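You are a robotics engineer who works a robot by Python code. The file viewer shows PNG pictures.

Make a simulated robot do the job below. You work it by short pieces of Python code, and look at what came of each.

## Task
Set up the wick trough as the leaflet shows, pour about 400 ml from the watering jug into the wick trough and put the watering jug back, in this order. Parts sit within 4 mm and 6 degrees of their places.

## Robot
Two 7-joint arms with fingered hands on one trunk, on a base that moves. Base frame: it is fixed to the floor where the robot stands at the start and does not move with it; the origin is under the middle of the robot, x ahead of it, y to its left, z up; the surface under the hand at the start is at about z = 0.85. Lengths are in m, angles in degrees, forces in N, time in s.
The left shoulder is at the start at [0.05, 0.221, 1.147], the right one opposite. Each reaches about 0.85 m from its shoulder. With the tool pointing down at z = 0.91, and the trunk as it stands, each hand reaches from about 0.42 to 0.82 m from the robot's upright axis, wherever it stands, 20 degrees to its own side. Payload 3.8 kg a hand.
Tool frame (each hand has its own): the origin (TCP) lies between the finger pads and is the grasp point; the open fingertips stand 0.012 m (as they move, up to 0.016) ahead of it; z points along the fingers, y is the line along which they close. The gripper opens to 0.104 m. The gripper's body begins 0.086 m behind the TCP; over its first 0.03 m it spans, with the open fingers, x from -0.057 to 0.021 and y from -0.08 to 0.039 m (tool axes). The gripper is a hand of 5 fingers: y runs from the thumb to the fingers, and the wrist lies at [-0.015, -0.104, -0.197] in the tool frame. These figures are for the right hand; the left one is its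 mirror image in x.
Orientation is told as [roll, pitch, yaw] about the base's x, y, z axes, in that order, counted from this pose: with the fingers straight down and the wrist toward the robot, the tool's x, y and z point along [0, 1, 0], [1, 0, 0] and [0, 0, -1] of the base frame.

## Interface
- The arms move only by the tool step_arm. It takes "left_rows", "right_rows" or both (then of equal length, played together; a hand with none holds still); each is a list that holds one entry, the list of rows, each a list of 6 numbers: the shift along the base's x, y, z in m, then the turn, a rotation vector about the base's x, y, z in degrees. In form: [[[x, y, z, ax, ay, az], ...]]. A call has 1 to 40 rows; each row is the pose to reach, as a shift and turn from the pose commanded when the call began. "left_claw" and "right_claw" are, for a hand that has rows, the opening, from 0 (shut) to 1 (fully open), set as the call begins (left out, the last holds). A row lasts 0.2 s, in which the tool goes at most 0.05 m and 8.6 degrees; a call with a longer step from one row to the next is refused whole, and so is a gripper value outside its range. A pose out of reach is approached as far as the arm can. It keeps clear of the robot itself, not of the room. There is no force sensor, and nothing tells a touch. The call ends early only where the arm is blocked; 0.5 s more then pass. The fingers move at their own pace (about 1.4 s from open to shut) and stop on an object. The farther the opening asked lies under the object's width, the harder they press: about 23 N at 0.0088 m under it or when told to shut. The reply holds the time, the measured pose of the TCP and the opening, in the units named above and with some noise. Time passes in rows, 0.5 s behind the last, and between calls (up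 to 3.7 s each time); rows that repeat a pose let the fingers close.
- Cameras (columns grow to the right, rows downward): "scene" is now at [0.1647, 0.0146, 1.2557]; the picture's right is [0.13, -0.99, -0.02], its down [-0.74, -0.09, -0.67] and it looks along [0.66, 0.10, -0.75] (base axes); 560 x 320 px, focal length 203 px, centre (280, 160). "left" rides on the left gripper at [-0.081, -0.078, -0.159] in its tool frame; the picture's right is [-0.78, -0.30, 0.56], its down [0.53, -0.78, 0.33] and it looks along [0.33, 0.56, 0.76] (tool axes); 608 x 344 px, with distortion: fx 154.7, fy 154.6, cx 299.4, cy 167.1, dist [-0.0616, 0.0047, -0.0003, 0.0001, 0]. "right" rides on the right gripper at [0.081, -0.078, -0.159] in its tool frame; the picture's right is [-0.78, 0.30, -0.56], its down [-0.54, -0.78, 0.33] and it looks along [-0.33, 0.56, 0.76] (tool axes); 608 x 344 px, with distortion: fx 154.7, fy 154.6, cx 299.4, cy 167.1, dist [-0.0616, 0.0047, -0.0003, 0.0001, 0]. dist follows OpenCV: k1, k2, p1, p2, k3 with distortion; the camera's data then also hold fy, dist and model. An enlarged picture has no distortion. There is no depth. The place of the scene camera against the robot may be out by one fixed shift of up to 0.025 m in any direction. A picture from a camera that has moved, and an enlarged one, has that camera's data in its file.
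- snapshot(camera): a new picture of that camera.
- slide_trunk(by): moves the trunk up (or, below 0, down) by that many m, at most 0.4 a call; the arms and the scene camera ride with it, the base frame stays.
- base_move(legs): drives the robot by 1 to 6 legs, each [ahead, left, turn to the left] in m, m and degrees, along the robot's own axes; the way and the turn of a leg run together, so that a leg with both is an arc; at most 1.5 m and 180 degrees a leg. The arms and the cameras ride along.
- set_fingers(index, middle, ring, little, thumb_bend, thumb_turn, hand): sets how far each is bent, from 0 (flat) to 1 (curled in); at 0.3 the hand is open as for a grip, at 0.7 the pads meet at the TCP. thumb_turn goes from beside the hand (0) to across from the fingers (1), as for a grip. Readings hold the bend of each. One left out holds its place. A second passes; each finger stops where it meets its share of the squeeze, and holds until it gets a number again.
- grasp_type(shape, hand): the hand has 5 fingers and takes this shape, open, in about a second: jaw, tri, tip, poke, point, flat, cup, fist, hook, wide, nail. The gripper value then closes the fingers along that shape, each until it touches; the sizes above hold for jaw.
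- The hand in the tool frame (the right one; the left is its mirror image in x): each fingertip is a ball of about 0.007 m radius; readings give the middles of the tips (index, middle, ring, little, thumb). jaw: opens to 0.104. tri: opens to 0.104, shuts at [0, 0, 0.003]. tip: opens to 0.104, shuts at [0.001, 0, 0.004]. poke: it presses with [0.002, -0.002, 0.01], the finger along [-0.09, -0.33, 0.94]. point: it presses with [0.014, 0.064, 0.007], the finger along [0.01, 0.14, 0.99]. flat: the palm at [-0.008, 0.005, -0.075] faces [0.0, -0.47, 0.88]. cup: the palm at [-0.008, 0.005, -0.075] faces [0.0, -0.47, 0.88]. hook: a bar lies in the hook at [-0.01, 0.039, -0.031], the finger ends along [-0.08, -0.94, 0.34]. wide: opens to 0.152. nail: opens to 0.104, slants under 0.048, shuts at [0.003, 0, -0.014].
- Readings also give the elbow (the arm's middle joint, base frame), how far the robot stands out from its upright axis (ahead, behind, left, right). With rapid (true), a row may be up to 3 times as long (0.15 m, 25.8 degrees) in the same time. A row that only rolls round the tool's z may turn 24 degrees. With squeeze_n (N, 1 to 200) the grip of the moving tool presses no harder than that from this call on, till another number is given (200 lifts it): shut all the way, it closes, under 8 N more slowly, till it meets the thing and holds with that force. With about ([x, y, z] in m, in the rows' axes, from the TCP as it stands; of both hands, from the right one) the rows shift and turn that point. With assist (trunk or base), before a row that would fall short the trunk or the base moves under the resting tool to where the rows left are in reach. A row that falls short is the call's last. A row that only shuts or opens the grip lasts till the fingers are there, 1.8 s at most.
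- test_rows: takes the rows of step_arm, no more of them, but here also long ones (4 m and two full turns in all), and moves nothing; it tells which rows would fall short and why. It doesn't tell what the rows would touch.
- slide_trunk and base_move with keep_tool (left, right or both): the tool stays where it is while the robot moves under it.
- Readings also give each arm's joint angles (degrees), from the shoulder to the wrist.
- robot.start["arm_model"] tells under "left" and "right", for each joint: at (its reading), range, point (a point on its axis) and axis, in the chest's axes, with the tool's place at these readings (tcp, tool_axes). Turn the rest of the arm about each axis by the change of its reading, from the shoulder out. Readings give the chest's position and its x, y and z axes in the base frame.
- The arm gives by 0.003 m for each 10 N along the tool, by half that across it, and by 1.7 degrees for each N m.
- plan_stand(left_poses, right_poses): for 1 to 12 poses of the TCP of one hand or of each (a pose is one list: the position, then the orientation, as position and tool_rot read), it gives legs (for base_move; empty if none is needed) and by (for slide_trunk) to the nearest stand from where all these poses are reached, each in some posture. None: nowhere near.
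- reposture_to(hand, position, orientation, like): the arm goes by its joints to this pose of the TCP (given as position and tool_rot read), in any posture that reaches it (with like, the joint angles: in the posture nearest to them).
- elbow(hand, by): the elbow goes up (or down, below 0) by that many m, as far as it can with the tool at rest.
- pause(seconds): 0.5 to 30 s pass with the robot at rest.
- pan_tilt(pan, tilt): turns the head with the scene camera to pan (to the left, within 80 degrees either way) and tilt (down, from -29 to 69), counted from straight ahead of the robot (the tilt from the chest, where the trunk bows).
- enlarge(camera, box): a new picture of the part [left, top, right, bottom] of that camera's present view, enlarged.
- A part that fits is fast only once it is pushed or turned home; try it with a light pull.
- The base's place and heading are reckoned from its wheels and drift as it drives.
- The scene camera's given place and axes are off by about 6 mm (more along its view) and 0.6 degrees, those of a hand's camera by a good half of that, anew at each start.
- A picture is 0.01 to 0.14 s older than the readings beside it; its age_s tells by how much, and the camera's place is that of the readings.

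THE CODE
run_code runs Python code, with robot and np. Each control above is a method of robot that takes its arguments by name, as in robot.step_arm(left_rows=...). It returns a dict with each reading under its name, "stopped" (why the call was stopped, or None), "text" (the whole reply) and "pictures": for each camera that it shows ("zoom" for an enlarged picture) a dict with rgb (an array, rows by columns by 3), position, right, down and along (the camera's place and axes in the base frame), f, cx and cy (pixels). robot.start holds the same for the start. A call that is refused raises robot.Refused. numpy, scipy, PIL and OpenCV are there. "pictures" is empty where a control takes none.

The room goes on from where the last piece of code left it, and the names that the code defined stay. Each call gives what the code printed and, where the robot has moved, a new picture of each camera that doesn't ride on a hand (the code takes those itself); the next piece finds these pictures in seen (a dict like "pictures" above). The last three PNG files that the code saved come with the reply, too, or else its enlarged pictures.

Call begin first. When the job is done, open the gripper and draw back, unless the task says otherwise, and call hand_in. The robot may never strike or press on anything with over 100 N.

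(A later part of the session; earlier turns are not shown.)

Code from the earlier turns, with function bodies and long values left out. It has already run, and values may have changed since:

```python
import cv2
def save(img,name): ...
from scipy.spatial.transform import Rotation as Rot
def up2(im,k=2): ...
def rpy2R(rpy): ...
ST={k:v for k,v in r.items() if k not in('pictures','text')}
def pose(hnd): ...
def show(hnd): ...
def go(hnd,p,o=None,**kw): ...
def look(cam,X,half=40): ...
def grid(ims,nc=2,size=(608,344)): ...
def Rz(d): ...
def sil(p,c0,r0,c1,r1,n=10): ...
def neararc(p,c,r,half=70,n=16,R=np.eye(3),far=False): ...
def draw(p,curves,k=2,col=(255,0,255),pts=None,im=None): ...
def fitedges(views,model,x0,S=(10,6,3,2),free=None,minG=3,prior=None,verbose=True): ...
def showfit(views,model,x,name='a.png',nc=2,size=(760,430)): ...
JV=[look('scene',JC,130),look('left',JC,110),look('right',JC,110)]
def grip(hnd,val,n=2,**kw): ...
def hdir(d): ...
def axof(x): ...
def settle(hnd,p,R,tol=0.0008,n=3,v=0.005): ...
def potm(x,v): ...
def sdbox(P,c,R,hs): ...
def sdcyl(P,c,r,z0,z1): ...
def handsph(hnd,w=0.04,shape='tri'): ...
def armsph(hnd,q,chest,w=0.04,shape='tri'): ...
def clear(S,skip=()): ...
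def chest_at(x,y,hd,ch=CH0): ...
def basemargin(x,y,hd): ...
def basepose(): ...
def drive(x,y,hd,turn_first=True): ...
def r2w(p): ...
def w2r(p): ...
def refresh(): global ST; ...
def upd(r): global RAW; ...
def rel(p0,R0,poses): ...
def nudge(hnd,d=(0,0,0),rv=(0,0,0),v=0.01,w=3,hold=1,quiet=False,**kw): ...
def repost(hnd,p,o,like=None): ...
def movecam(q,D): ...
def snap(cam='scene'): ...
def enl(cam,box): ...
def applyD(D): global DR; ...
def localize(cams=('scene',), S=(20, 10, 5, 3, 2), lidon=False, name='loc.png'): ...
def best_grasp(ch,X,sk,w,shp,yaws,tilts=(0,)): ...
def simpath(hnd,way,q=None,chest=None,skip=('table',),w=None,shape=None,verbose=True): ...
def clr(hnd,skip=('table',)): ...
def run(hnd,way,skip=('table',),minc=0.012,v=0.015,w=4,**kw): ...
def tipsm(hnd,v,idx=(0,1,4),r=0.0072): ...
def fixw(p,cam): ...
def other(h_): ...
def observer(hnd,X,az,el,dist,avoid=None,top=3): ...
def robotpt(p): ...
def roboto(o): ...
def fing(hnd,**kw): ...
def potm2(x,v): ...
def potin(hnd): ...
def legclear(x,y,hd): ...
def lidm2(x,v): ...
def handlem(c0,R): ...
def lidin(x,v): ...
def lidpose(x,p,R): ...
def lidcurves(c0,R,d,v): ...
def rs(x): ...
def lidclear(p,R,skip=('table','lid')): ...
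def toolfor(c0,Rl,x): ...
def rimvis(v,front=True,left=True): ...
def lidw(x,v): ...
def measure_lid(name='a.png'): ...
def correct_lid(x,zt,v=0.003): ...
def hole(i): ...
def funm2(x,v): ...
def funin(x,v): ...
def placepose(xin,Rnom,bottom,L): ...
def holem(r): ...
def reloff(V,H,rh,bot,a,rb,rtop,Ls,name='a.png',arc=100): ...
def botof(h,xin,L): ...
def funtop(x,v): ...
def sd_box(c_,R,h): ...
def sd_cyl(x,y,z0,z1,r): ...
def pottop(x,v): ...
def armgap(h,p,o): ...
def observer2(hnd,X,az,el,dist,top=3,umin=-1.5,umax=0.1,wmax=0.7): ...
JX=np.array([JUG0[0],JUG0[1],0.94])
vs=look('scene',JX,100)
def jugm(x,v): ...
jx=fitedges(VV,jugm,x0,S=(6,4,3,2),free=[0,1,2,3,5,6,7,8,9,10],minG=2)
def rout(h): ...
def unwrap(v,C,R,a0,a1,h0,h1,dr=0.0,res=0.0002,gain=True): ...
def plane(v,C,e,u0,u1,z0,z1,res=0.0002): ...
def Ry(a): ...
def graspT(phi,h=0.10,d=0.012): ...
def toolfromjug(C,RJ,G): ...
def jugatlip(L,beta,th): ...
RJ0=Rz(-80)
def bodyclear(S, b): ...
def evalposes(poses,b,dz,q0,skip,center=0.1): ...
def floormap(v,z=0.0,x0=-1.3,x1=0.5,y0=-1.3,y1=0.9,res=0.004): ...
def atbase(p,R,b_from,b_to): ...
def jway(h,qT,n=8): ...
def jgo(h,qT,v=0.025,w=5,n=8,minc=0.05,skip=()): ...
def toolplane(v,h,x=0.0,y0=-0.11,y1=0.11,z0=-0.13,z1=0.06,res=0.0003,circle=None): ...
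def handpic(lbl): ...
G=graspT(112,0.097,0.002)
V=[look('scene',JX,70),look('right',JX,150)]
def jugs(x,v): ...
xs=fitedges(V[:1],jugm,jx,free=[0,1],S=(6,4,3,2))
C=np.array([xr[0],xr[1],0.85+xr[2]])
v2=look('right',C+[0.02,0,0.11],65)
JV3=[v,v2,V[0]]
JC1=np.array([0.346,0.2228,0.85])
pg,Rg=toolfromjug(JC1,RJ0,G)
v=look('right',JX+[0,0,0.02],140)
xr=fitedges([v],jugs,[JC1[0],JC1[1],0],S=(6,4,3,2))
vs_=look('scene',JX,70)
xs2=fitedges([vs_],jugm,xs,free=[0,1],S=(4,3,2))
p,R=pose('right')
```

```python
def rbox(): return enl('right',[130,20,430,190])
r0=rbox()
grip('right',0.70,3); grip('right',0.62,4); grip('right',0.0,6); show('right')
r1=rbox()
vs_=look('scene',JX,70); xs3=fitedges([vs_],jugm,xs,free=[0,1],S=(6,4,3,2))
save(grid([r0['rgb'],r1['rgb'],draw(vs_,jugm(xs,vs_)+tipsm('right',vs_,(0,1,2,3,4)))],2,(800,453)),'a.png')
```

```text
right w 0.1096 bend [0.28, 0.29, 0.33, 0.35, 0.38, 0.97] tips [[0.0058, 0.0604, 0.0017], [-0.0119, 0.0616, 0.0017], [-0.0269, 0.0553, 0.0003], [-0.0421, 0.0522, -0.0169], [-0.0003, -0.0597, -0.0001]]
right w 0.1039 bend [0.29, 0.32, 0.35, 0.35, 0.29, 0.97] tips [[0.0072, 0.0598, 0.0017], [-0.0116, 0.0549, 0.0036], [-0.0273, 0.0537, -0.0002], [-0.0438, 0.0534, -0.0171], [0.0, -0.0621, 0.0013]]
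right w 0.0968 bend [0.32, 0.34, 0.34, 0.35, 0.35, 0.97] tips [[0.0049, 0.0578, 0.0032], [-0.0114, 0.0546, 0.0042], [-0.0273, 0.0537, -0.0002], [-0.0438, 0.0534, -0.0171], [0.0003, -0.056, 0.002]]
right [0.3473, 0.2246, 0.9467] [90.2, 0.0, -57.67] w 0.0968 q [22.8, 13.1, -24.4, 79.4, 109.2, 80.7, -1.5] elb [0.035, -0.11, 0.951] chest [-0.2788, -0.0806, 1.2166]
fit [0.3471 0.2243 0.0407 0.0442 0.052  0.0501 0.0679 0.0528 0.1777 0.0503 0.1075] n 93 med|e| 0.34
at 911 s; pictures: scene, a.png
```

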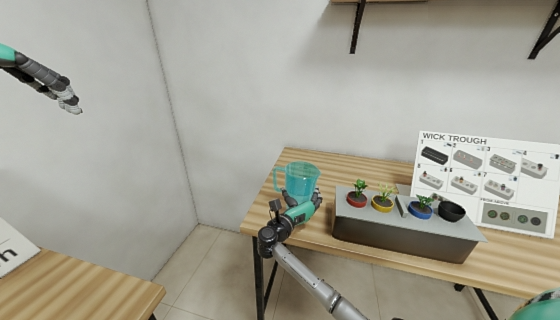

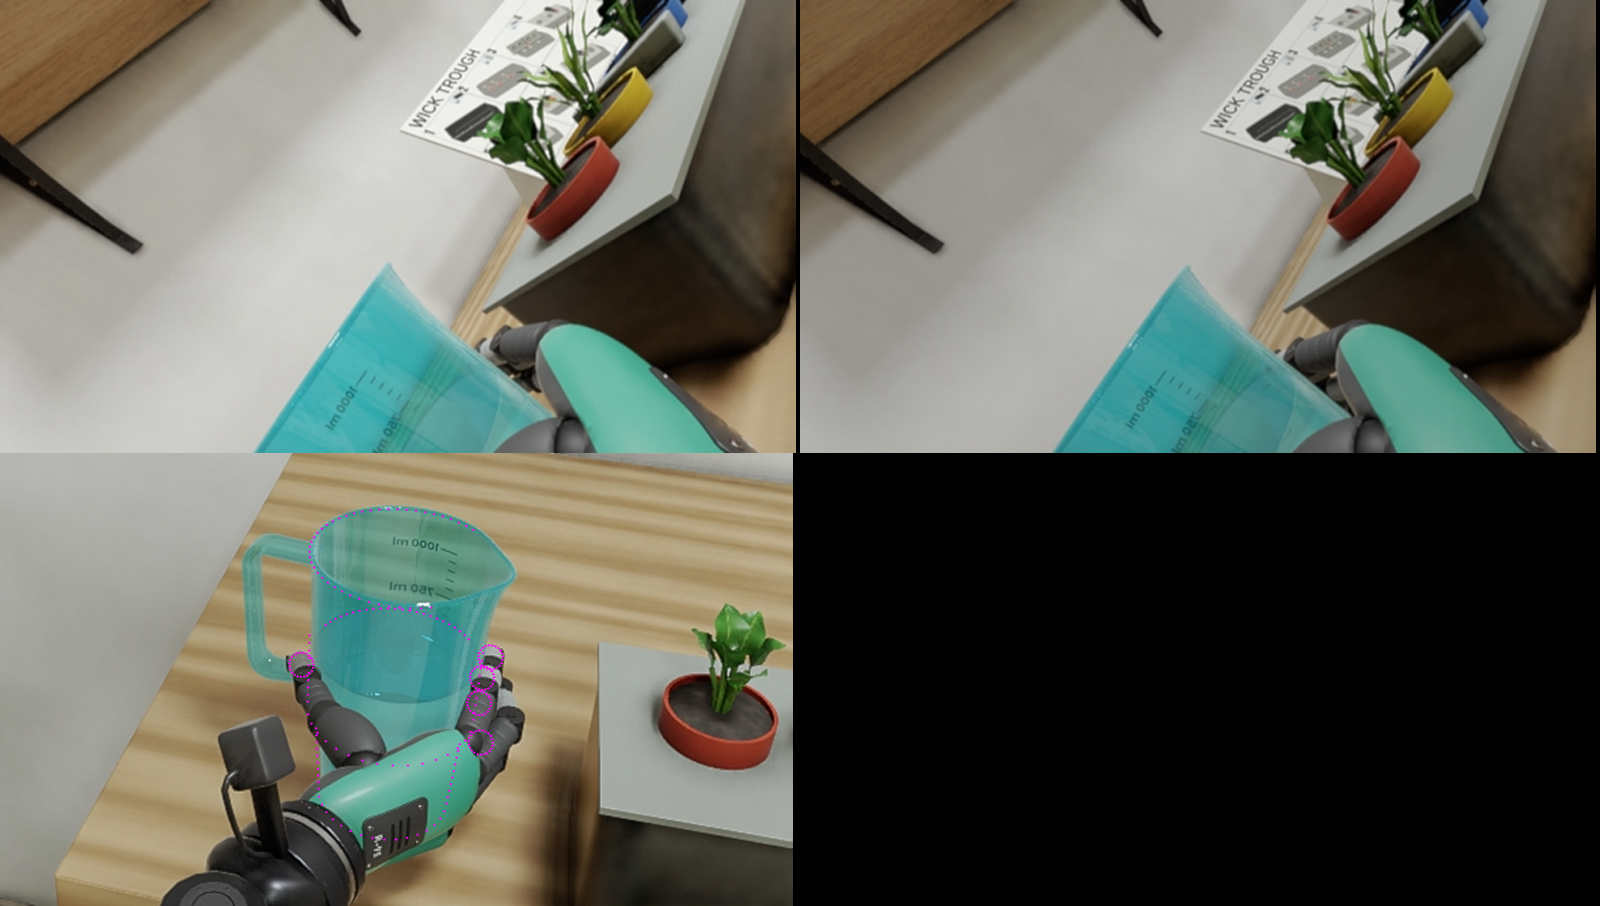

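```python
def rbox(): return enl('right',[130,105,430,275])
def edgeover(a,b):
    e=cv2.Canny(cv2.GaussianBlur(a['rgb'],(0,0),1.0),15,40); im=b['rgb'].copy(); m=(e>0)&((np.indices(e.shape).sum(0)%4)<1); im[m]=(255,0,0); return im
r1=rbox(); PG1=pose('right')
nudge('right',[0,0,0.014],v=0.002,hold=3); print(ST['right_width'],ST['right_fingertips'])
r2=rbox(); upd(robot.pause(seconds=3)); r3=rbox(); print(ST['right_width'],ST['right_fingertips'])
vs_=look('scene',JX,70)
save(grid([edgeover(r1,r2),edgeover(r2,r3),draw(vs_,jugm(xs3,vs_))],2,(900,510)),'a.png')
```

```text
right [0.3459, 0.2222, 0.9604] [90.0, 0.2, -57.67] w 0.0975 q [22.8, 14.1, -24.6, 82.3, 110.6, 81.6, -3.6] elb [0.04, -0.113, 0.955] chest [-0.28, -0.0807, 1.219]
0.0975 [[0.0049, 0.0578, 0.0032], [-0.0115, 0.0534, 0.0048], [-0.028, 0.0535, -0.0002], [-0.0438, 0.0534, -0.0171], [-0.0008, -0.0561, 0.0025]]
0.097 [[0.0038, 0.0579, 0.0031], [-0.0115, 0.0534, 0.0048], [-0.028, 0.0535, -0.0002], [-0.0438, 0.0534, -0.0171], [-0.0008, -0.0561, 0.0025]]
at 917 s; pictures: scene, a.png
```

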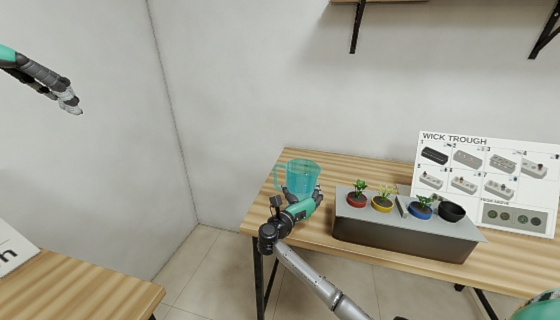

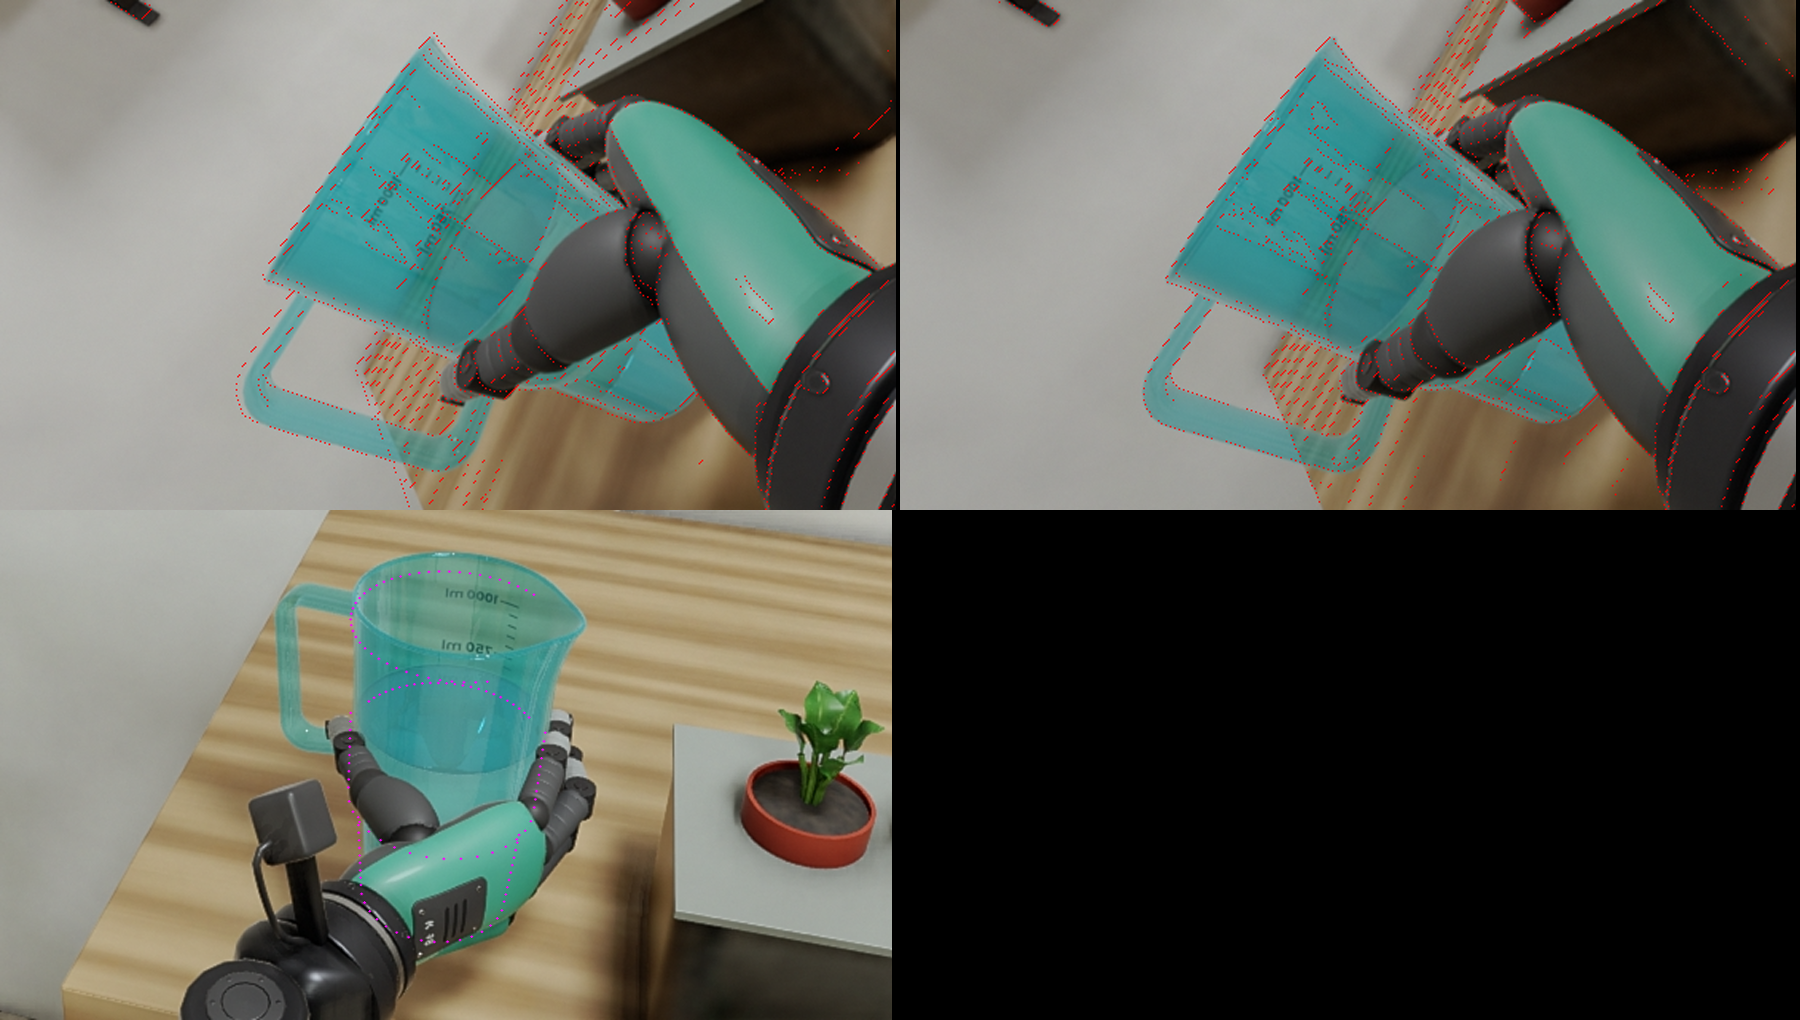

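```python
def rimc(sp,an):
    r=sp[0]+sp[1]*np.exp(-(an/sp[2])**2); a=np.radians(an); return np.c_[r*np.cos(a),r*np.sin(a),sp[3]+sp[4]*np.exp(-(an/sp[2])**2)]
AN=np.r_[np.arange(-180,-48,8.),np.arange(-48,48,3.),np.arange(48,180,8.)]
def rimw(x,v): return [rimc(x[3:],AN)@Rz(x[2]).T+[x[0],x[1],0.85]]
VV=[JV[0],JV[3],JV[4],JV[5],vs,JV3[2]]
xw=fitedges(VV,rimw,[0.344,0.2235,-80,0.0528,0.0105,22,0.1777,0.0],S=(6,4,3,2),minG=2)
SP=xw[3:].copy(); showfit(VV,rimw,xw,nc=3,size=(600,342))
# volume model
hs=np.arange(0.00025,0.18,0.0005); g=np.arange(-0.066,0.066,0.001)+0.0005; Xg,Yg,Hg=np.meshgrid(g,g,hs,indexing='ij')
Ag=np.degrees(np.arctan2(Yg,Xg)); rin=rout(Hg)-0.0014+SP[1]*np.exp(-(Ag/SP[2])**2)*np.clip((Hg-0.125)/0.052,0,1)**2
ins=(np.hypot(Xg,Yg)<rin)&(Hg>0.002)&(Hg<0.178); PX=Xg[ins]; PH=Hg[ins]; dv=0.5e-3
Vup=lambda h:(PH<h).sum()*dv
print([ (h,round(Vup(h))) for h in(0.045,0.05,0.055,0.066,0.1075,0.1213,0.1537)])
LIP=np.array([SP[0]+SP[1],0,SP[3]+SP[4]]); print('lip',LIP)
def Vtilt(th,head=0.0):
    s,c=np.sin(np.radians(th)),np.cos(np.radians(th)); return (PH*c-PX*s<LIP[2]*c-(LIP[0]-0.001)*s+head).sum()*dv
print([(t,round(Vtilt(t))) for t in range(42,86,2)])
```

```text
fit [  0.3449   0.2241 -79.5393   0.0529   0.01    18.0527   0.1767  -0.0005] n 364 med|e| 0.48
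[(0.045, 226), (0.05, 254), (0.055, 283), (0.066, 351), (0.1075, 664), (0.1213, 772), (0.1537, 1023)]
lip [0.0629 0.     0.1762]
[(42, 770), (44, 739), (46, 706), (48, 672), (50, 637), (52, 600), (54, 560), (56, 518), (58, 473), (60, 423), (62, 371), (64, 320), (66, 269), (68, 221), (70, 175), (72, 133), (74, 95), (76, 61), (78, 33), (80, 12), (82, 1), (84, 0)]
at 917 s; pictures: a.png
```

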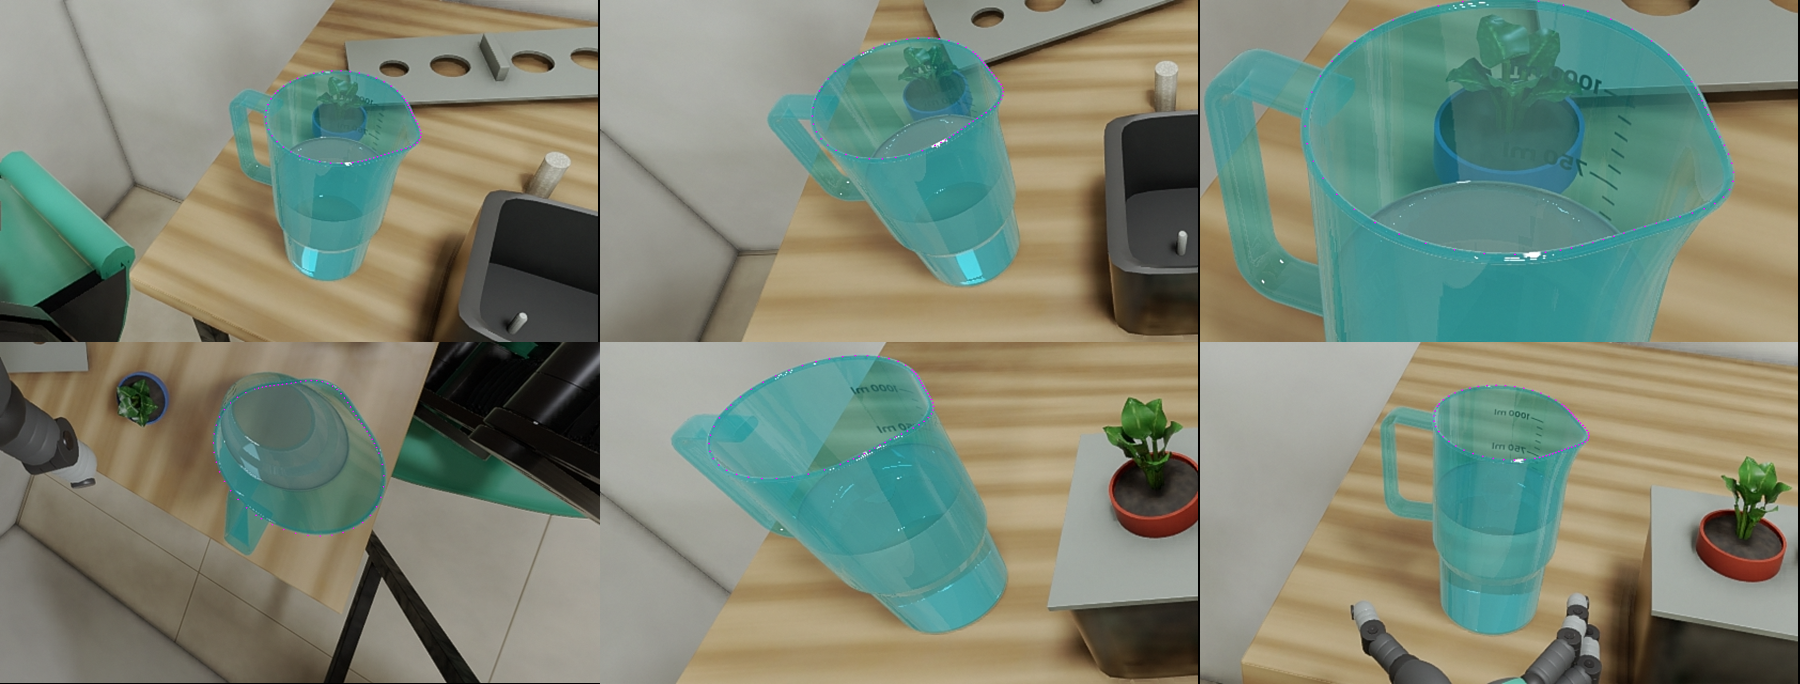

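```python
RIM=rimc(SP,AN)
RJT0=G[1].T; CJT0=-G[1].T@G[0]       # jug frame in the tool frame, nominal
GP=np.array([0,0,0.1])
def jugT(x):
    R=RJT0@Rot.from_rotvec(x[3:6],degrees=True).as_matrix(); c_=CJT0+RJT0@(GP+np.array(x[:3])); return c_-R@GP,R
def jugW(x,S=None):
    S=S or ST; p=np.array(S['right_position']); R=rpy2R(S['right_tool_rot']); c_,Rj=jugT(x); return p+R@c_,R@Rj
def jugcurves(C,R,v,foot=True):
    c_=lambda h:C+R[:,2]*h
    out=[RIM@R.T+C]+sil(v,c_(0.075),rout(0.075),c_(0.125),rout(0.125))
    if foot: out+=sil(v,c_(0.005),rout(0.005),c_(0.055),rout(0.055))+[neararc(v,c_(0.001),0.0407,70,R=R)]
    return out
def jugin(x,v): return jugcurves(*jugW(x,v['ST']),v)
nudge('right',[0,0,0.05],v=0.006,hold=1)
r4=rbox()
nudge('right',-hdir(17)*0.075+[0,0,0.03],v=0.008,hold=3); print(ST['right_width'],ST['right_fingertips'])
r5=rbox()
C,R=jugW(np.zeros(6)); vs_=look('scene',C+[0,0,0.09],80)
ji=fitedges([vs_,r5],jugin,[0.0,0.003,-0.002,0,0,0],S=(12,8,5,3,2),minG=2)
save(grid([edgeover(r3,r5),draw(r5,jugin(ji,r5)),draw(vs_,jugin(ji,vs_))],2,(900,510)),'a.png')
```

```text
right [0.3469, 0.2234, 1.0111] [90.0, 0.2, -57.67] w 0.0976 q [23.6, 14.3, -22.5, 89.6, 112.1, 82.3, -12.0] elb [0.043, -0.109, 0.954] chest [-0.2801, -0.0808, 1.219]
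right [0.2748, 0.2022, 1.0419] [90.0, 0.2, -57.67] w 0.0979 q [16.9, 13.1, -26.3, 105.1, 108.2, 90.3, -19.8] elb [0.017, -0.133, 0.942] chest [-0.2799, -0.0806, 1.2185]
0.0979 [[0.0056, 0.058, 0.0026], [-0.0121, 0.0538, 0.0042], [-0.028, 0.0535, -0.0002], [-0.0438, 0.0534, -0.0171], [-0.0009, -0.0575, 0.0029]]
fit [-0.0005  0.0031 -0.0018 -2.4515 -1.6697 -0.841 ] n 184 med|e| 0.49
at 922 s; pictures: scene, a.png
```

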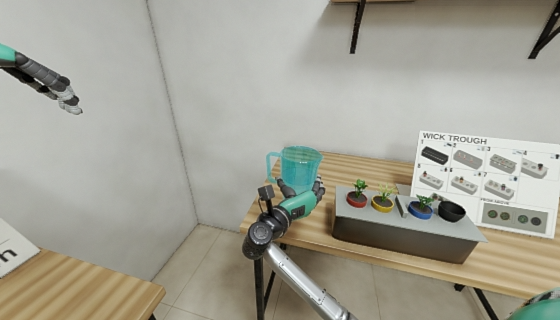

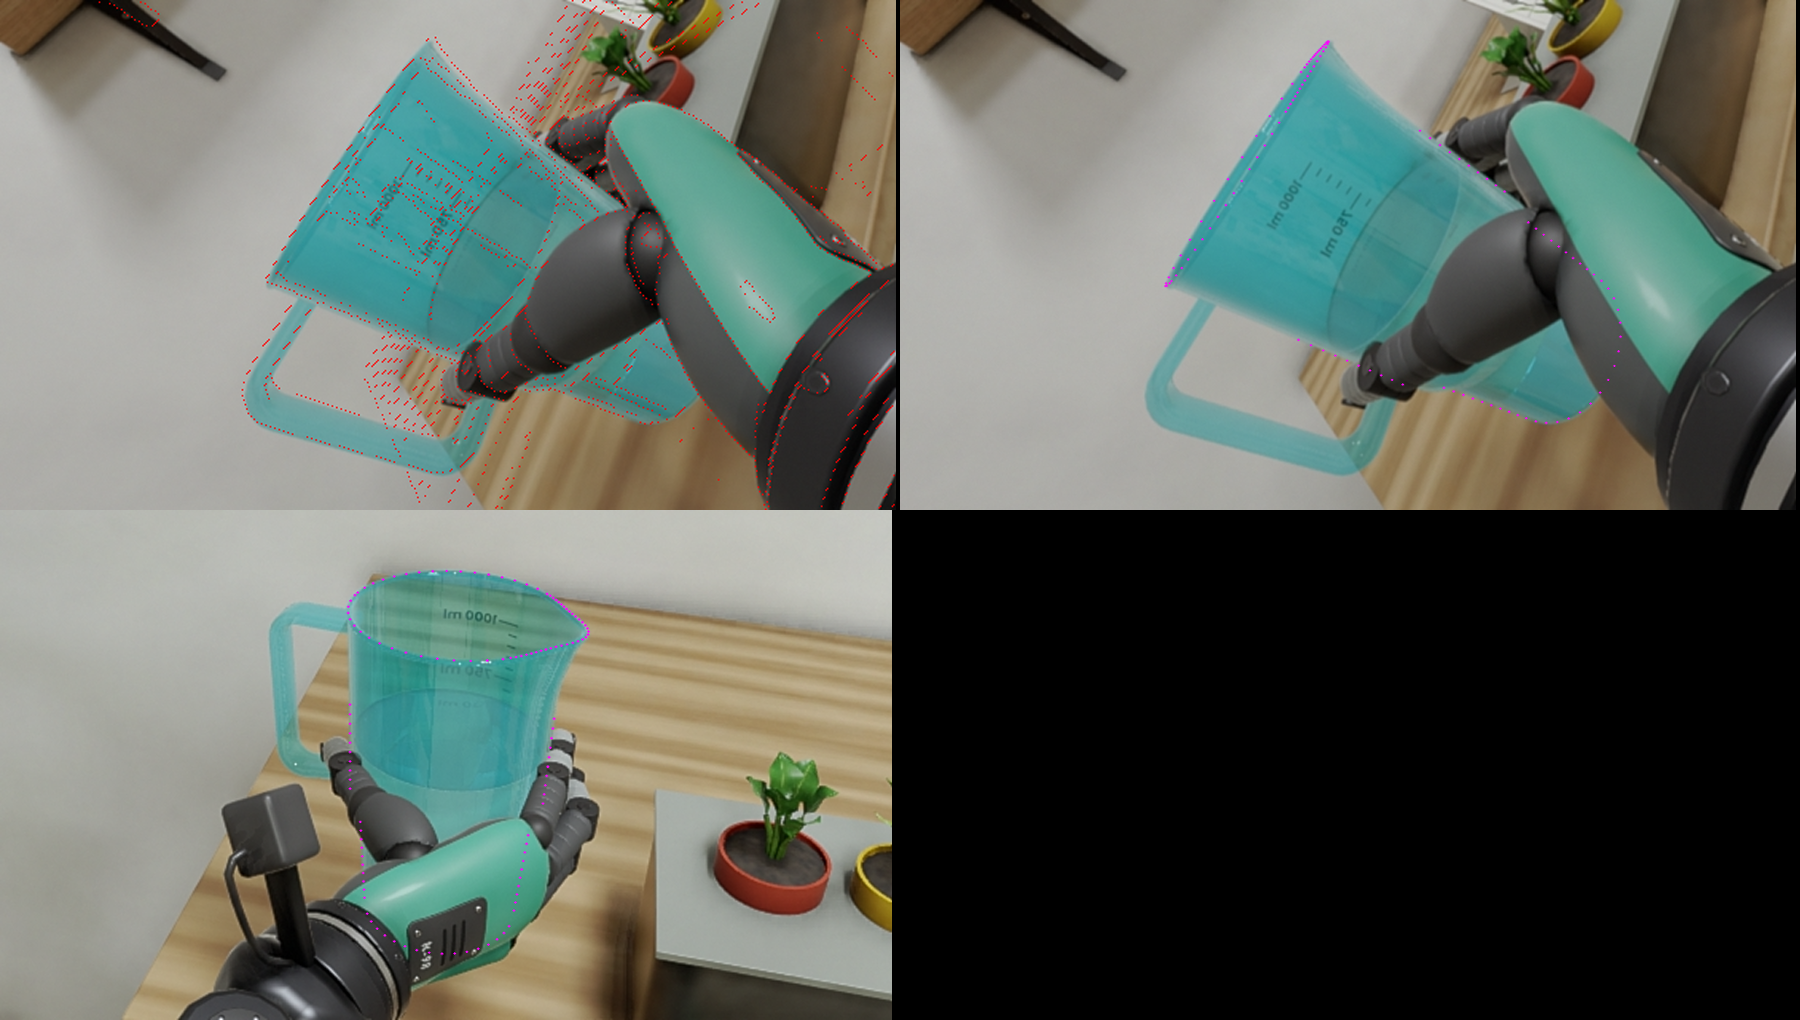

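```python
print(r5['rgb'].shape)
sc=r5['rgb'].shape[1]/900
FEAT={'lip':(430,48),'rimback':(272,283),'handle':(255,395),'t1000':(388,195),'thumb':(470,372)}
def track(a,b,S=14,hw=22):
    out={}
    A=cv2.GaussianBlur(a['rgb'].astype(np.float32),(0,0),1.0); B=cv2.GaussianBlur(b['rgb'].astype(np.float32),(0,0),1.0)
    for k,(u,v) in FEAT.items():
        u=int(u*sc); v=int(v*sc); T=A[v-hw:v+hw,u-hw:u+hw]; y0=max(v-hw-S,0); W=B[y0:v+hw+S,u-hw-S:u+hw+S]
        m=cv2.matchTemplate(W,T,cv2.TM_CCOEFF_NORMED); j,i=np.unravel_index(m.argmax(),m.shape)
        def sub(a_,b_,c_): return 0.5*(a_-c_)/(a_-2*b_+c_-1e-9)
        du=i-S+(sub(m[j,i-1],m[j,i],m[j,i+1]) if 0<i<m.shape[1]-1 else 0); dv_=j+y0-(v-hw)+(sub(m[j-1,i],m[j,i],m[j+1,i]) if 0<j<m.shape[0]-1 else 0)
        out[k]=(round(float(du),1),round(float(dv_),1),round(float(m.max()),2))
    print(out); return out
track(r1,r2); track(r2,r3); track(r3,r4); track(r4,r5)
upd(robot.pause(seconds=10)); r6=rbox(); track(r5,r6); print(ST['right_width'],ST['right_fingertips'])
upd(robot.pause(seconds=10)); r7=rbox(); track(r6,r7); print(ST['right_width'],ST['right_fingertips'])
print('px per mm',r5['f']/180)
```

```text
(346, 608, 3)
{'lip': (-2.0, 2.0, 1.0), 'rimback': (2.2, 2.3, 1.0), 'handle': (4.8, 1.0, 1.0), 't1000': (2.4, 2.4, 0.91), 'thumb': (1.3, -0.3, 0.99)}
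{'lip': (1.1, 0.1, 1.0), 'rimback': (0.3, 0.1, 1.0), 'handle': (-0.3, 0.3, 1.0), 't1000': (0.3, 0.0, 0.99), 'thumb': (0.2, 0.2, 0.99)}
{'lip': (-1.2, 0.9, 1.0), 'rimback': (-0.2, 1.8, 1.0), 'handle': (0.8, 1.4, 1.0), 't1000': (-0.2, 0.9, 0.93), 'thumb': (0.5, 0.7, 0.99)}
{'lip': (-1.1, 1.1, 1.0), 'rimback': (0.0, 1.2, 1.0), 'handle': (0.8, 1.1, 1.0), 't1000': (0.8, 1.4, 0.89), 'thumb': (-0.1, 0.6, 1.0)}
{'lip': (-4.2, 2.6, 0.98), 'rimback': (-1.1, 2.9, 0.97), 'handle': (3.1, 2.4, 1.0), 't1000': (3.0, 4.4, 0.88), 'thumb': (-1.1, 0.9, 0.99)}
0.0972 [[0.005, 0.0587, 0.0025], [-0.0124, 0.0533, 0.0048], [-0.0279, 0.0527, 0.0018], [-0.0438, 0.0534, -0.0171], [-0.0009, -0.0575, 0.0029]]
{'lip': (-0.5, 0.1, 1.0), 'rimback': (0.9, -0.7, 1.0), 'handle': (1.5, -1.2, 1.0), 't1000': (0.7, -0.3, 0.98), 'thumb': (0.3, -0.9, 1.0)}
0.0979 [[0.0046, 0.0566, 0.0029], [-0.0124, 0.0533, 0.0048], [-0.0279, 0.0527, 0.0018], [-0.0438, 0.0534, -0.0171], [-0.0009, -0.0575, 0.0029]]
px per mm 1.5666666666666667
at 942 s; pictures: scene, 1686_zoom.png, 1688_zoom.png
```

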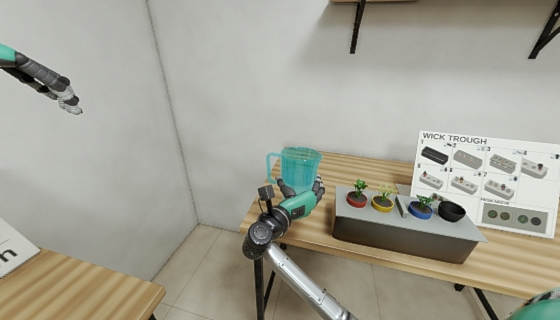

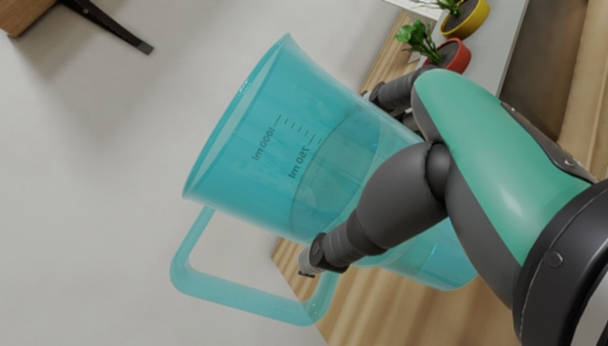

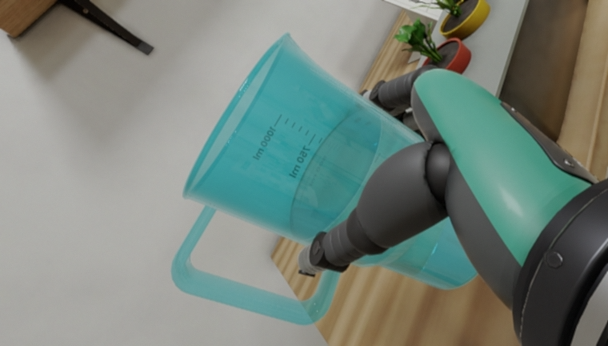

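```python
def fitj(x0,S=(8,5,3,2),half=80,extra=()):
    C,R=jugW(x0); vs_=look('scene',C+R[:,2]*0.09,half); r=rbox()
    x=fitedges([vs_,r]+list(extra),jugin,x0,S=S,minG=2,verbose=False); print('t %.0f'%ST['clock'],'in hand mm',(x[:3]*1000).round(1),'deg',x[3:].round(1),'w',ST['right_width']); return x,vs_,r
ji,_,_=fitj(ji)
nudge('right',hdir(17)*0.072+[0,0,-0.025],v=0.01,hold=0)
nudge('right',[0,0,-0.045],v=0.008,hold=2)
ji,vs_,ra=fitj(ji); track(r7,ra); print('jug foot',jugW(ji)[0])
for i in range(3):
    upd(robot.pause(seconds=12)); ji,vs_,rb=fitj(ji); track(ra,rb); ra=rb; print(ST['right_fingertips'])
save(grid([draw(rb,jugin(ji,rb)),draw(vs_,jugin(ji,vs_))],2,(900,510)),'a.png')
```

```text
t 942 in hand mm [-0.7  3.1 -3. ] deg [-6.3 -2.8 -0.2] w 0.0979
right [0.3443, 0.2227, 1.0159] [90.3, 0.1, -57.67] w 0.0982 q [23.4, 14.3, -22.5, 90.8, 112.1, 82.8, -12.9] elb [0.039, -0.11, 0.956] chest [-0.2799, -0.0807, 1.2188]
right [0.3445, 0.2221, 0.9714] [90.3, 0.1, -57.67] w 0.0979 q [22.6, 14.0, -24.1, 84.6, 110.6, 82.0, -5.8] elb [0.04, -0.117, 0.954] chest [-0.2795, -0.0813, 1.2174]
t 946 in hand mm [-2.3  2.1 -1.9] deg [-6.6 -3.3 -0.6] w 0.0979
{'lip': (-0.4, 0.9, 1.0), 'rimback': (1.0, 1.6, 1.0), 'handle': (2.1, 1.4, 1.0), 't1000': (0.6, 0.7, 0.94), 'thumb': (1.5, 0.4, 0.99)}
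jug foot [0.3346 0.2164 0.8733]
t 958 in hand mm [-2.6  1.9 -2. ] deg [-7.3 -3.9  0.4] w 0.0979
{'lip': (-1.8, 1.2, 1.0), 'rimback': (-0.8, 2.1, 1.0), 'handle': (0.9, 1.4, 1.0), 't1000': (-0.1, 1.6, 0.97), 'thumb': (-0.0, 0.4, 1.0)}
[[0.0055, 0.0593, 0.0032], [-0.0113, 0.0525, 0.0051], [-0.0281, 0.0531, 0.0007], [-0.0438, 0.0534, -0.0171], [-0.0024, -0.0565, 0.0024]]
t 970 in hand mm [-2.2  2.  -1.9] deg [-7.7 -3.3 -0.2] w 0.0982
{'lip': (1.5, -0.8, 1.0), 'rimback': (0.0, -2.4, 1.0), 'handle': (-0.3, -3.0, 1.0), 't1000': (1.3, -0.9, 0.98), 'thumb': (-0.9, -1.1, 1.0)}
[[0.0049, 0.0569, 0.0028], [-0.0129, 0.0536, 0.005], [-0.0277, 0.0531, 0.0001], [-0.0438, 0.0534, -0.0171], [-0.0006, -0.0573, 0.0025]]
t 982 in hand mm [-2.5  2.2 -2. ] deg [-7.7 -3.3 -0.6] w 0.1042
{'lip': (0.0, 0.4, 1.0), 'rimback': (-0.3, -0.0, 1.0), 'handle': (-0.7, 0.8, 1.0), 't1000': (-0.1, 0.2, 0.99), 'thumb': (-0.3, 0.3, 1.0)}
[[0.0042, 0.0591, 0.0027], [-0.0119, 0.053, 0.0047], [-0.0289, 0.0521, 0.0003], [-0.0438, 0.0534, -0.0171], [-0.0006, -0.0573, 0.0025]]
at 982 s; pictures: scene, a.png
```

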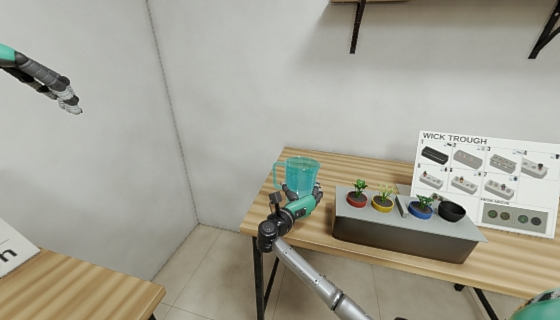

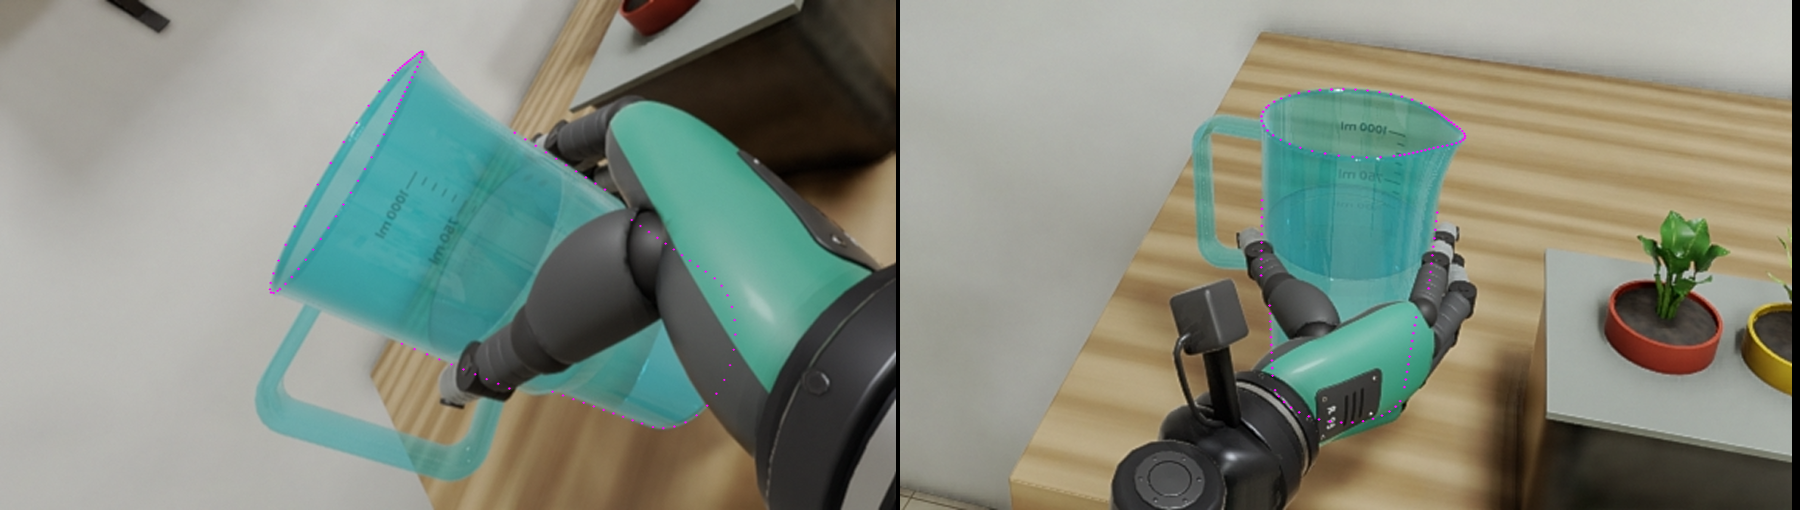

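```python
def toolfor(C,RJ,x=None):
    c_,Rj=jugT(ji if x is None else x); R=RJ@Rj.T; return np.array(C)-R@c_,R
def jugatgrip(P,beta,th): RJ=Rz(beta)@Ry(th); return np.array(P)-RJ@GP,RJ
def jugstate(x=None):
    C,R=jugW(ji if x is None else x); z=R[:,2]; y=R[:,1]
    beta=np.degrees(np.arctan2(y[1],y[0]))-90; th=np.degrees(np.arctan2(z@hdir(beta),z[2])); side=np.degrees(np.arcsin(y[2]))
    print('jug foot',C.round(4),'lip',(C+R@LIP).round(4),'beta %.1f tilt %.1f side %.1f'%(beta,th,side)); return C,R,beta,th,side
jugstate()
Pq=np.array([0.335,0.232,1.06])
run('right',[toolfor(*jugatgrip(Pq,-80,0))],skip=('jug',),v=0.008,w=1.5)
ji,vs_,rb=fitj(ji); jugstate(); track(ra,rb); ra=rb
for th in(20,38):
    run('right',[toolfor(*jugatgrip(Pq,-80,th))],skip=('jug',),v=0.008,w=1.5)
    upd(robot.pause(seconds=3)); ji,vs_,rb=fitj(ji); jugstate(); track(ra,rb); ra=rb; print(ST['right_fingertips'])
    if abs(ji[1])>0.008 or abs(ji[2])>0.008: break
save(grid([draw(rb,jugin(ji,rb)),draw(vs_,jugin(ji,vs_))],2,(900,510)),'a.png')
```

```text
jug foot [0.3327 0.2164 0.8735] lip [0.3645 0.1678 1.0514] beta -80.5 tilt -3.1 side -7.4
[0.335 0.23  1.059] [ 98.   0. -57.] err 0.0002 q [ 26.  15. -25.  91. 107.  84.  -9.] elb [ 0.05 -0.1   0.96] clear 0.034 trough 28
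right [0.334, 0.2301, 1.0577] [98.1, 0.0, -57.37] w 0.0955 q [25.9, 14.7, -24.7, 91.3, 107.3, 83.6, -9.3] elb [0.049, -0.103, 0.96] chest [-0.2794, -0.0813, 1.2172]
clear now 0.068 lid 28
t 985 in hand mm [-3.9  2.7 -2.3] deg [-9.2 -3.8 -0.2] w 0.0955
jug foot [0.3315 0.2314 0.9587] lip [0.3474 0.1729 1.1357] beta -79.6 tilt -0.8 side -1.7
{'lip': (-3.5, 3.7, 0.95), 'rimback': (-1.4, 3.9, 0.97), 'handle': (1.0, 4.6, 1.0), 't1000': (0.8, 3.9, 0.97), 'thumb': (-0.5, 2.8, 0.97)}
[0.335 0.229 1.058] [108.  19. -56.] err 0.0001 q [ 27.  10. -22.  88. 107.  84.  10.] elb [ 0.04 -0.08  0.96] clear 0.067 lid 28
right [0.3357, 0.2295, 1.0593] [107.7, 18.7, -56.37] w 0.0956 q [28.5, 12.6, -24.8, 88.3, 110.1, 86.3, 10.4] elb [0.045, -0.088, 0.964] chest [-0.2795, -0.0812, 1.2172]
clear now 0.073 lid 28
t 992 in hand mm [-3.2  1.7 -4.1] deg [-10.5  -5.3  -2.6] w 0.0956
jug foot [0.3269 0.2634 0.9645] lip [0.3495 0.1493 1.1111] beta -81.7 tilt 18.8 side -2.3
{'lip': (-0.6, 1.5, 0.93), 'rimback': (1.7, 0.1, 0.96), 'handle': (4.2, 0.3, 0.99), 't1000': (2.6, 0.8, 0.92), 'thumb': (0.9, -0.8, 0.97)}
[[0.0054, 0.0583, 0.0026], [-0.0115, 0.0523, 0.0047], [-0.0278, 0.0523, 0.0022], [-0.0438, 0.0534, -0.0171], [-0.0007, -0.0581, 0.0017]]
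[0.336 0.23  1.059] [120.  35. -50.] err 0.0002 q [ 29.  10. -23.  87. 111.  84.  28.] elb [ 0.04 -0.08  0.96] clear 0.075 lid 28
right [0.3351, 0.2301, 1.058] [119.7, 34.6, -49.77] w 0.0958 q [30.3, 12.6, -26.3, 87.0, 114.1, 87.3, 29.4] elb [0.049, -0.08, 0.968] chest [-0.2792, -0.0824, 1.2182]
clear now 0.083 lid 16
t 998 in hand mm [-3.   1.5 -3.9] deg [-13.1  -5.9   0.3] w 0.0958
jug foot [0.3206 0.2907 0.9792] lip [0.3571 0.139  1.0825] beta -76.5 tilt 36.9 side -0.1
{'lip': (-2.9, 3.1, 0.99), 'rimback': (0.8, 0.5, 0.95), 'handle': (4.9, 1.7, 0.97), 't1000': (2.8, 2.7, 0.96), 'thumb': (0.0, -0.5, 0.99)}
[[0.0045, 0.0586, 0.0025], [-0.0115, 0.0523, 0.0047], [-0.0282, 0.0518, -0.0002], [-0.0438, 0.0534, -0.0171], [-0.0007, -0.0581, 0.0017]]
at 998 s; pictures: scene, a.png
```

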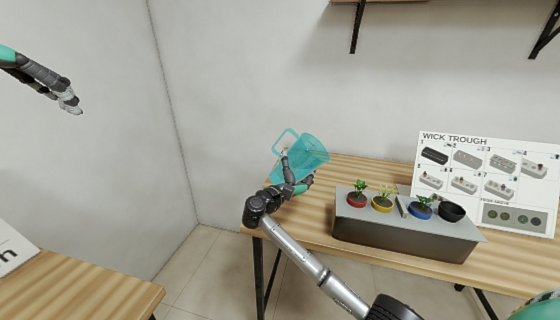

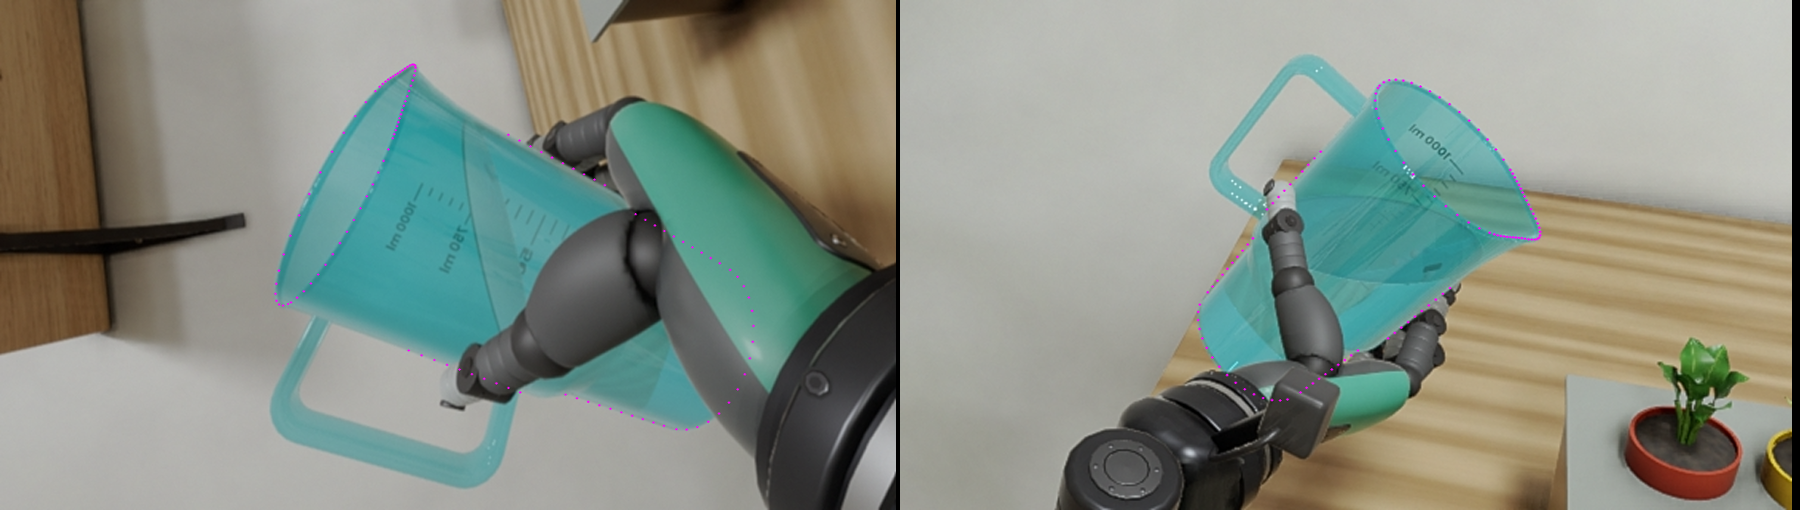

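```python
for i in range(2):
    upd(robot.pause(seconds=8)); ji,vs_,rb=fitj(ji); jugstate(); track(ra,rb); ra=rb; print(ST['right_fingertips'])
    if abs(ji[1])>0.008 or abs(ji[2])>0.009: break
run('right',[toolfor(*jugatgrip(Pq,-80,0))],skip=('jug',),v=0.008,w=2)
run('right',[toolfor(*jugatgrip([0.344,0.2235,0.985],-80,0))],skip=('jug',),v=0.008,w=2)
ji,vs_,rb=fitj(ji); jugstate(); track(ra,rb); ra=rb; print(ST['right_fingertips'])
save(grid([draw(rb,jugin(ji,rb)),draw(vs_,jugin(ji,vs_))],2,(900,510)),'a.png')
```

```text
t 1006 in hand mm [-2.8  1.6 -4.1] deg [-13.3  -5.9   0.3] w 0.0959
jug foot [0.3203 0.2907 0.9791] lip [0.3576 0.139  1.0822] beta -76.4 tilt 36.9 side -0.3
{'lip': (0.3, 0.2, 1.0), 'rimback': (0.3, -0.0, 1.0), 'handle': (0.7, -0.9, 1.0), 't1000': (0.2, 0.9, 0.99), 'thumb': (0.1, -0.4, 1.0)}
[[0.0048, 0.0579, 0.0024], [-0.0115, 0.0523, 0.0047], [-0.0282, 0.0518, -0.0002], [-0.0438, 0.0534, -0.0171], [-0.0006, -0.056, 0.0024]]
t 1014 in hand mm [-2.9  1.4 -4. ] deg [-14.   -5.8   0.3] w 0.0956
jug foot [0.3191 0.2905 0.9792] lip [0.3583 0.1392 1.0821] beta -75.9 tilt 37.0 side -0.7
{'lip': (0.2, 0.2, 1.0), 'rimback': (-0.3, -1.3, 1.0), 'handle': (-0.1, -0.8, 1.0), 't1000': (0.8, -0.2, 0.99), 'thumb': (-0.9, -0.3, 1.0)}
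[[0.0048, 0.0579, 0.0024], [-0.0115, 0.0523, 0.0047], [-0.0277, 0.0519, 0.0012], [-0.0438, 0.0534, -0.0171], [-0.0006, -0.0575, 0.0018]]
[0.336 0.23  1.061] [105.   0. -58.] err 0.0001 q [ 30.  20. -33.  86. 108.  89.   1.] elb [ 0.08 -0.1   0.97] clear 0.067 lid 28
right [0.3351, 0.2292, 1.0594] [105.2, 0.3, -57.97] w 0.0964 q [29.6, 20.0, -32.5, 86.7, 107.9, 89.0, 1.3] elb [0.075, -0.108, 0.975] chest [-0.2794, -0.0825, 1.2183]
clear now 0.065 lid 28
[0.345 0.221 0.986] [105.   0. -58.] err 0.0001 q [ 28.  18. -34.  75. 106.  88.  13.] elb [ 0.07 -0.11  0.97] clear 0.037 trough 28
right [0.347, 0.2219, 0.989] [105.1, 0.4, -58.37] w 0.0954 q [28.0, 18.5, -33.7, 75.3, 105.8, 87.8, 13.2] elb [0.064, -0.108, 0.969] chest [-0.2793, -0.0824, 1.2184]
clear now 0.037 trough 28
t 1022 in hand mm [-2.6  1.3 -6.8] deg [-15.6  -7.2  -0.8] w 0.0954
jug foot [0.3442 0.222  0.8854] lip [0.3587 0.1638 1.0627] beta -81.3 tilt -1.0 side -1.8
{'lip': (-1.1, 3.4, 0.9), 'rimback': (0.6, 4.0, 0.91), 'handle': (3.8, 4.2, 0.87), 't1000': (2.1, 3.0, 0.97), 'thumb': (0.5, 1.0, 0.92)}
[[0.005, 0.0588, 0.0035], [-0.0124, 0.0517, 0.0055], [-0.0287, 0.0516, 0.0002], [-0.0438, 0.0534, -0.0171], [-0.0014, -0.0576, 0.0021]]
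at 1022 s; pictures: scene, a.png
```

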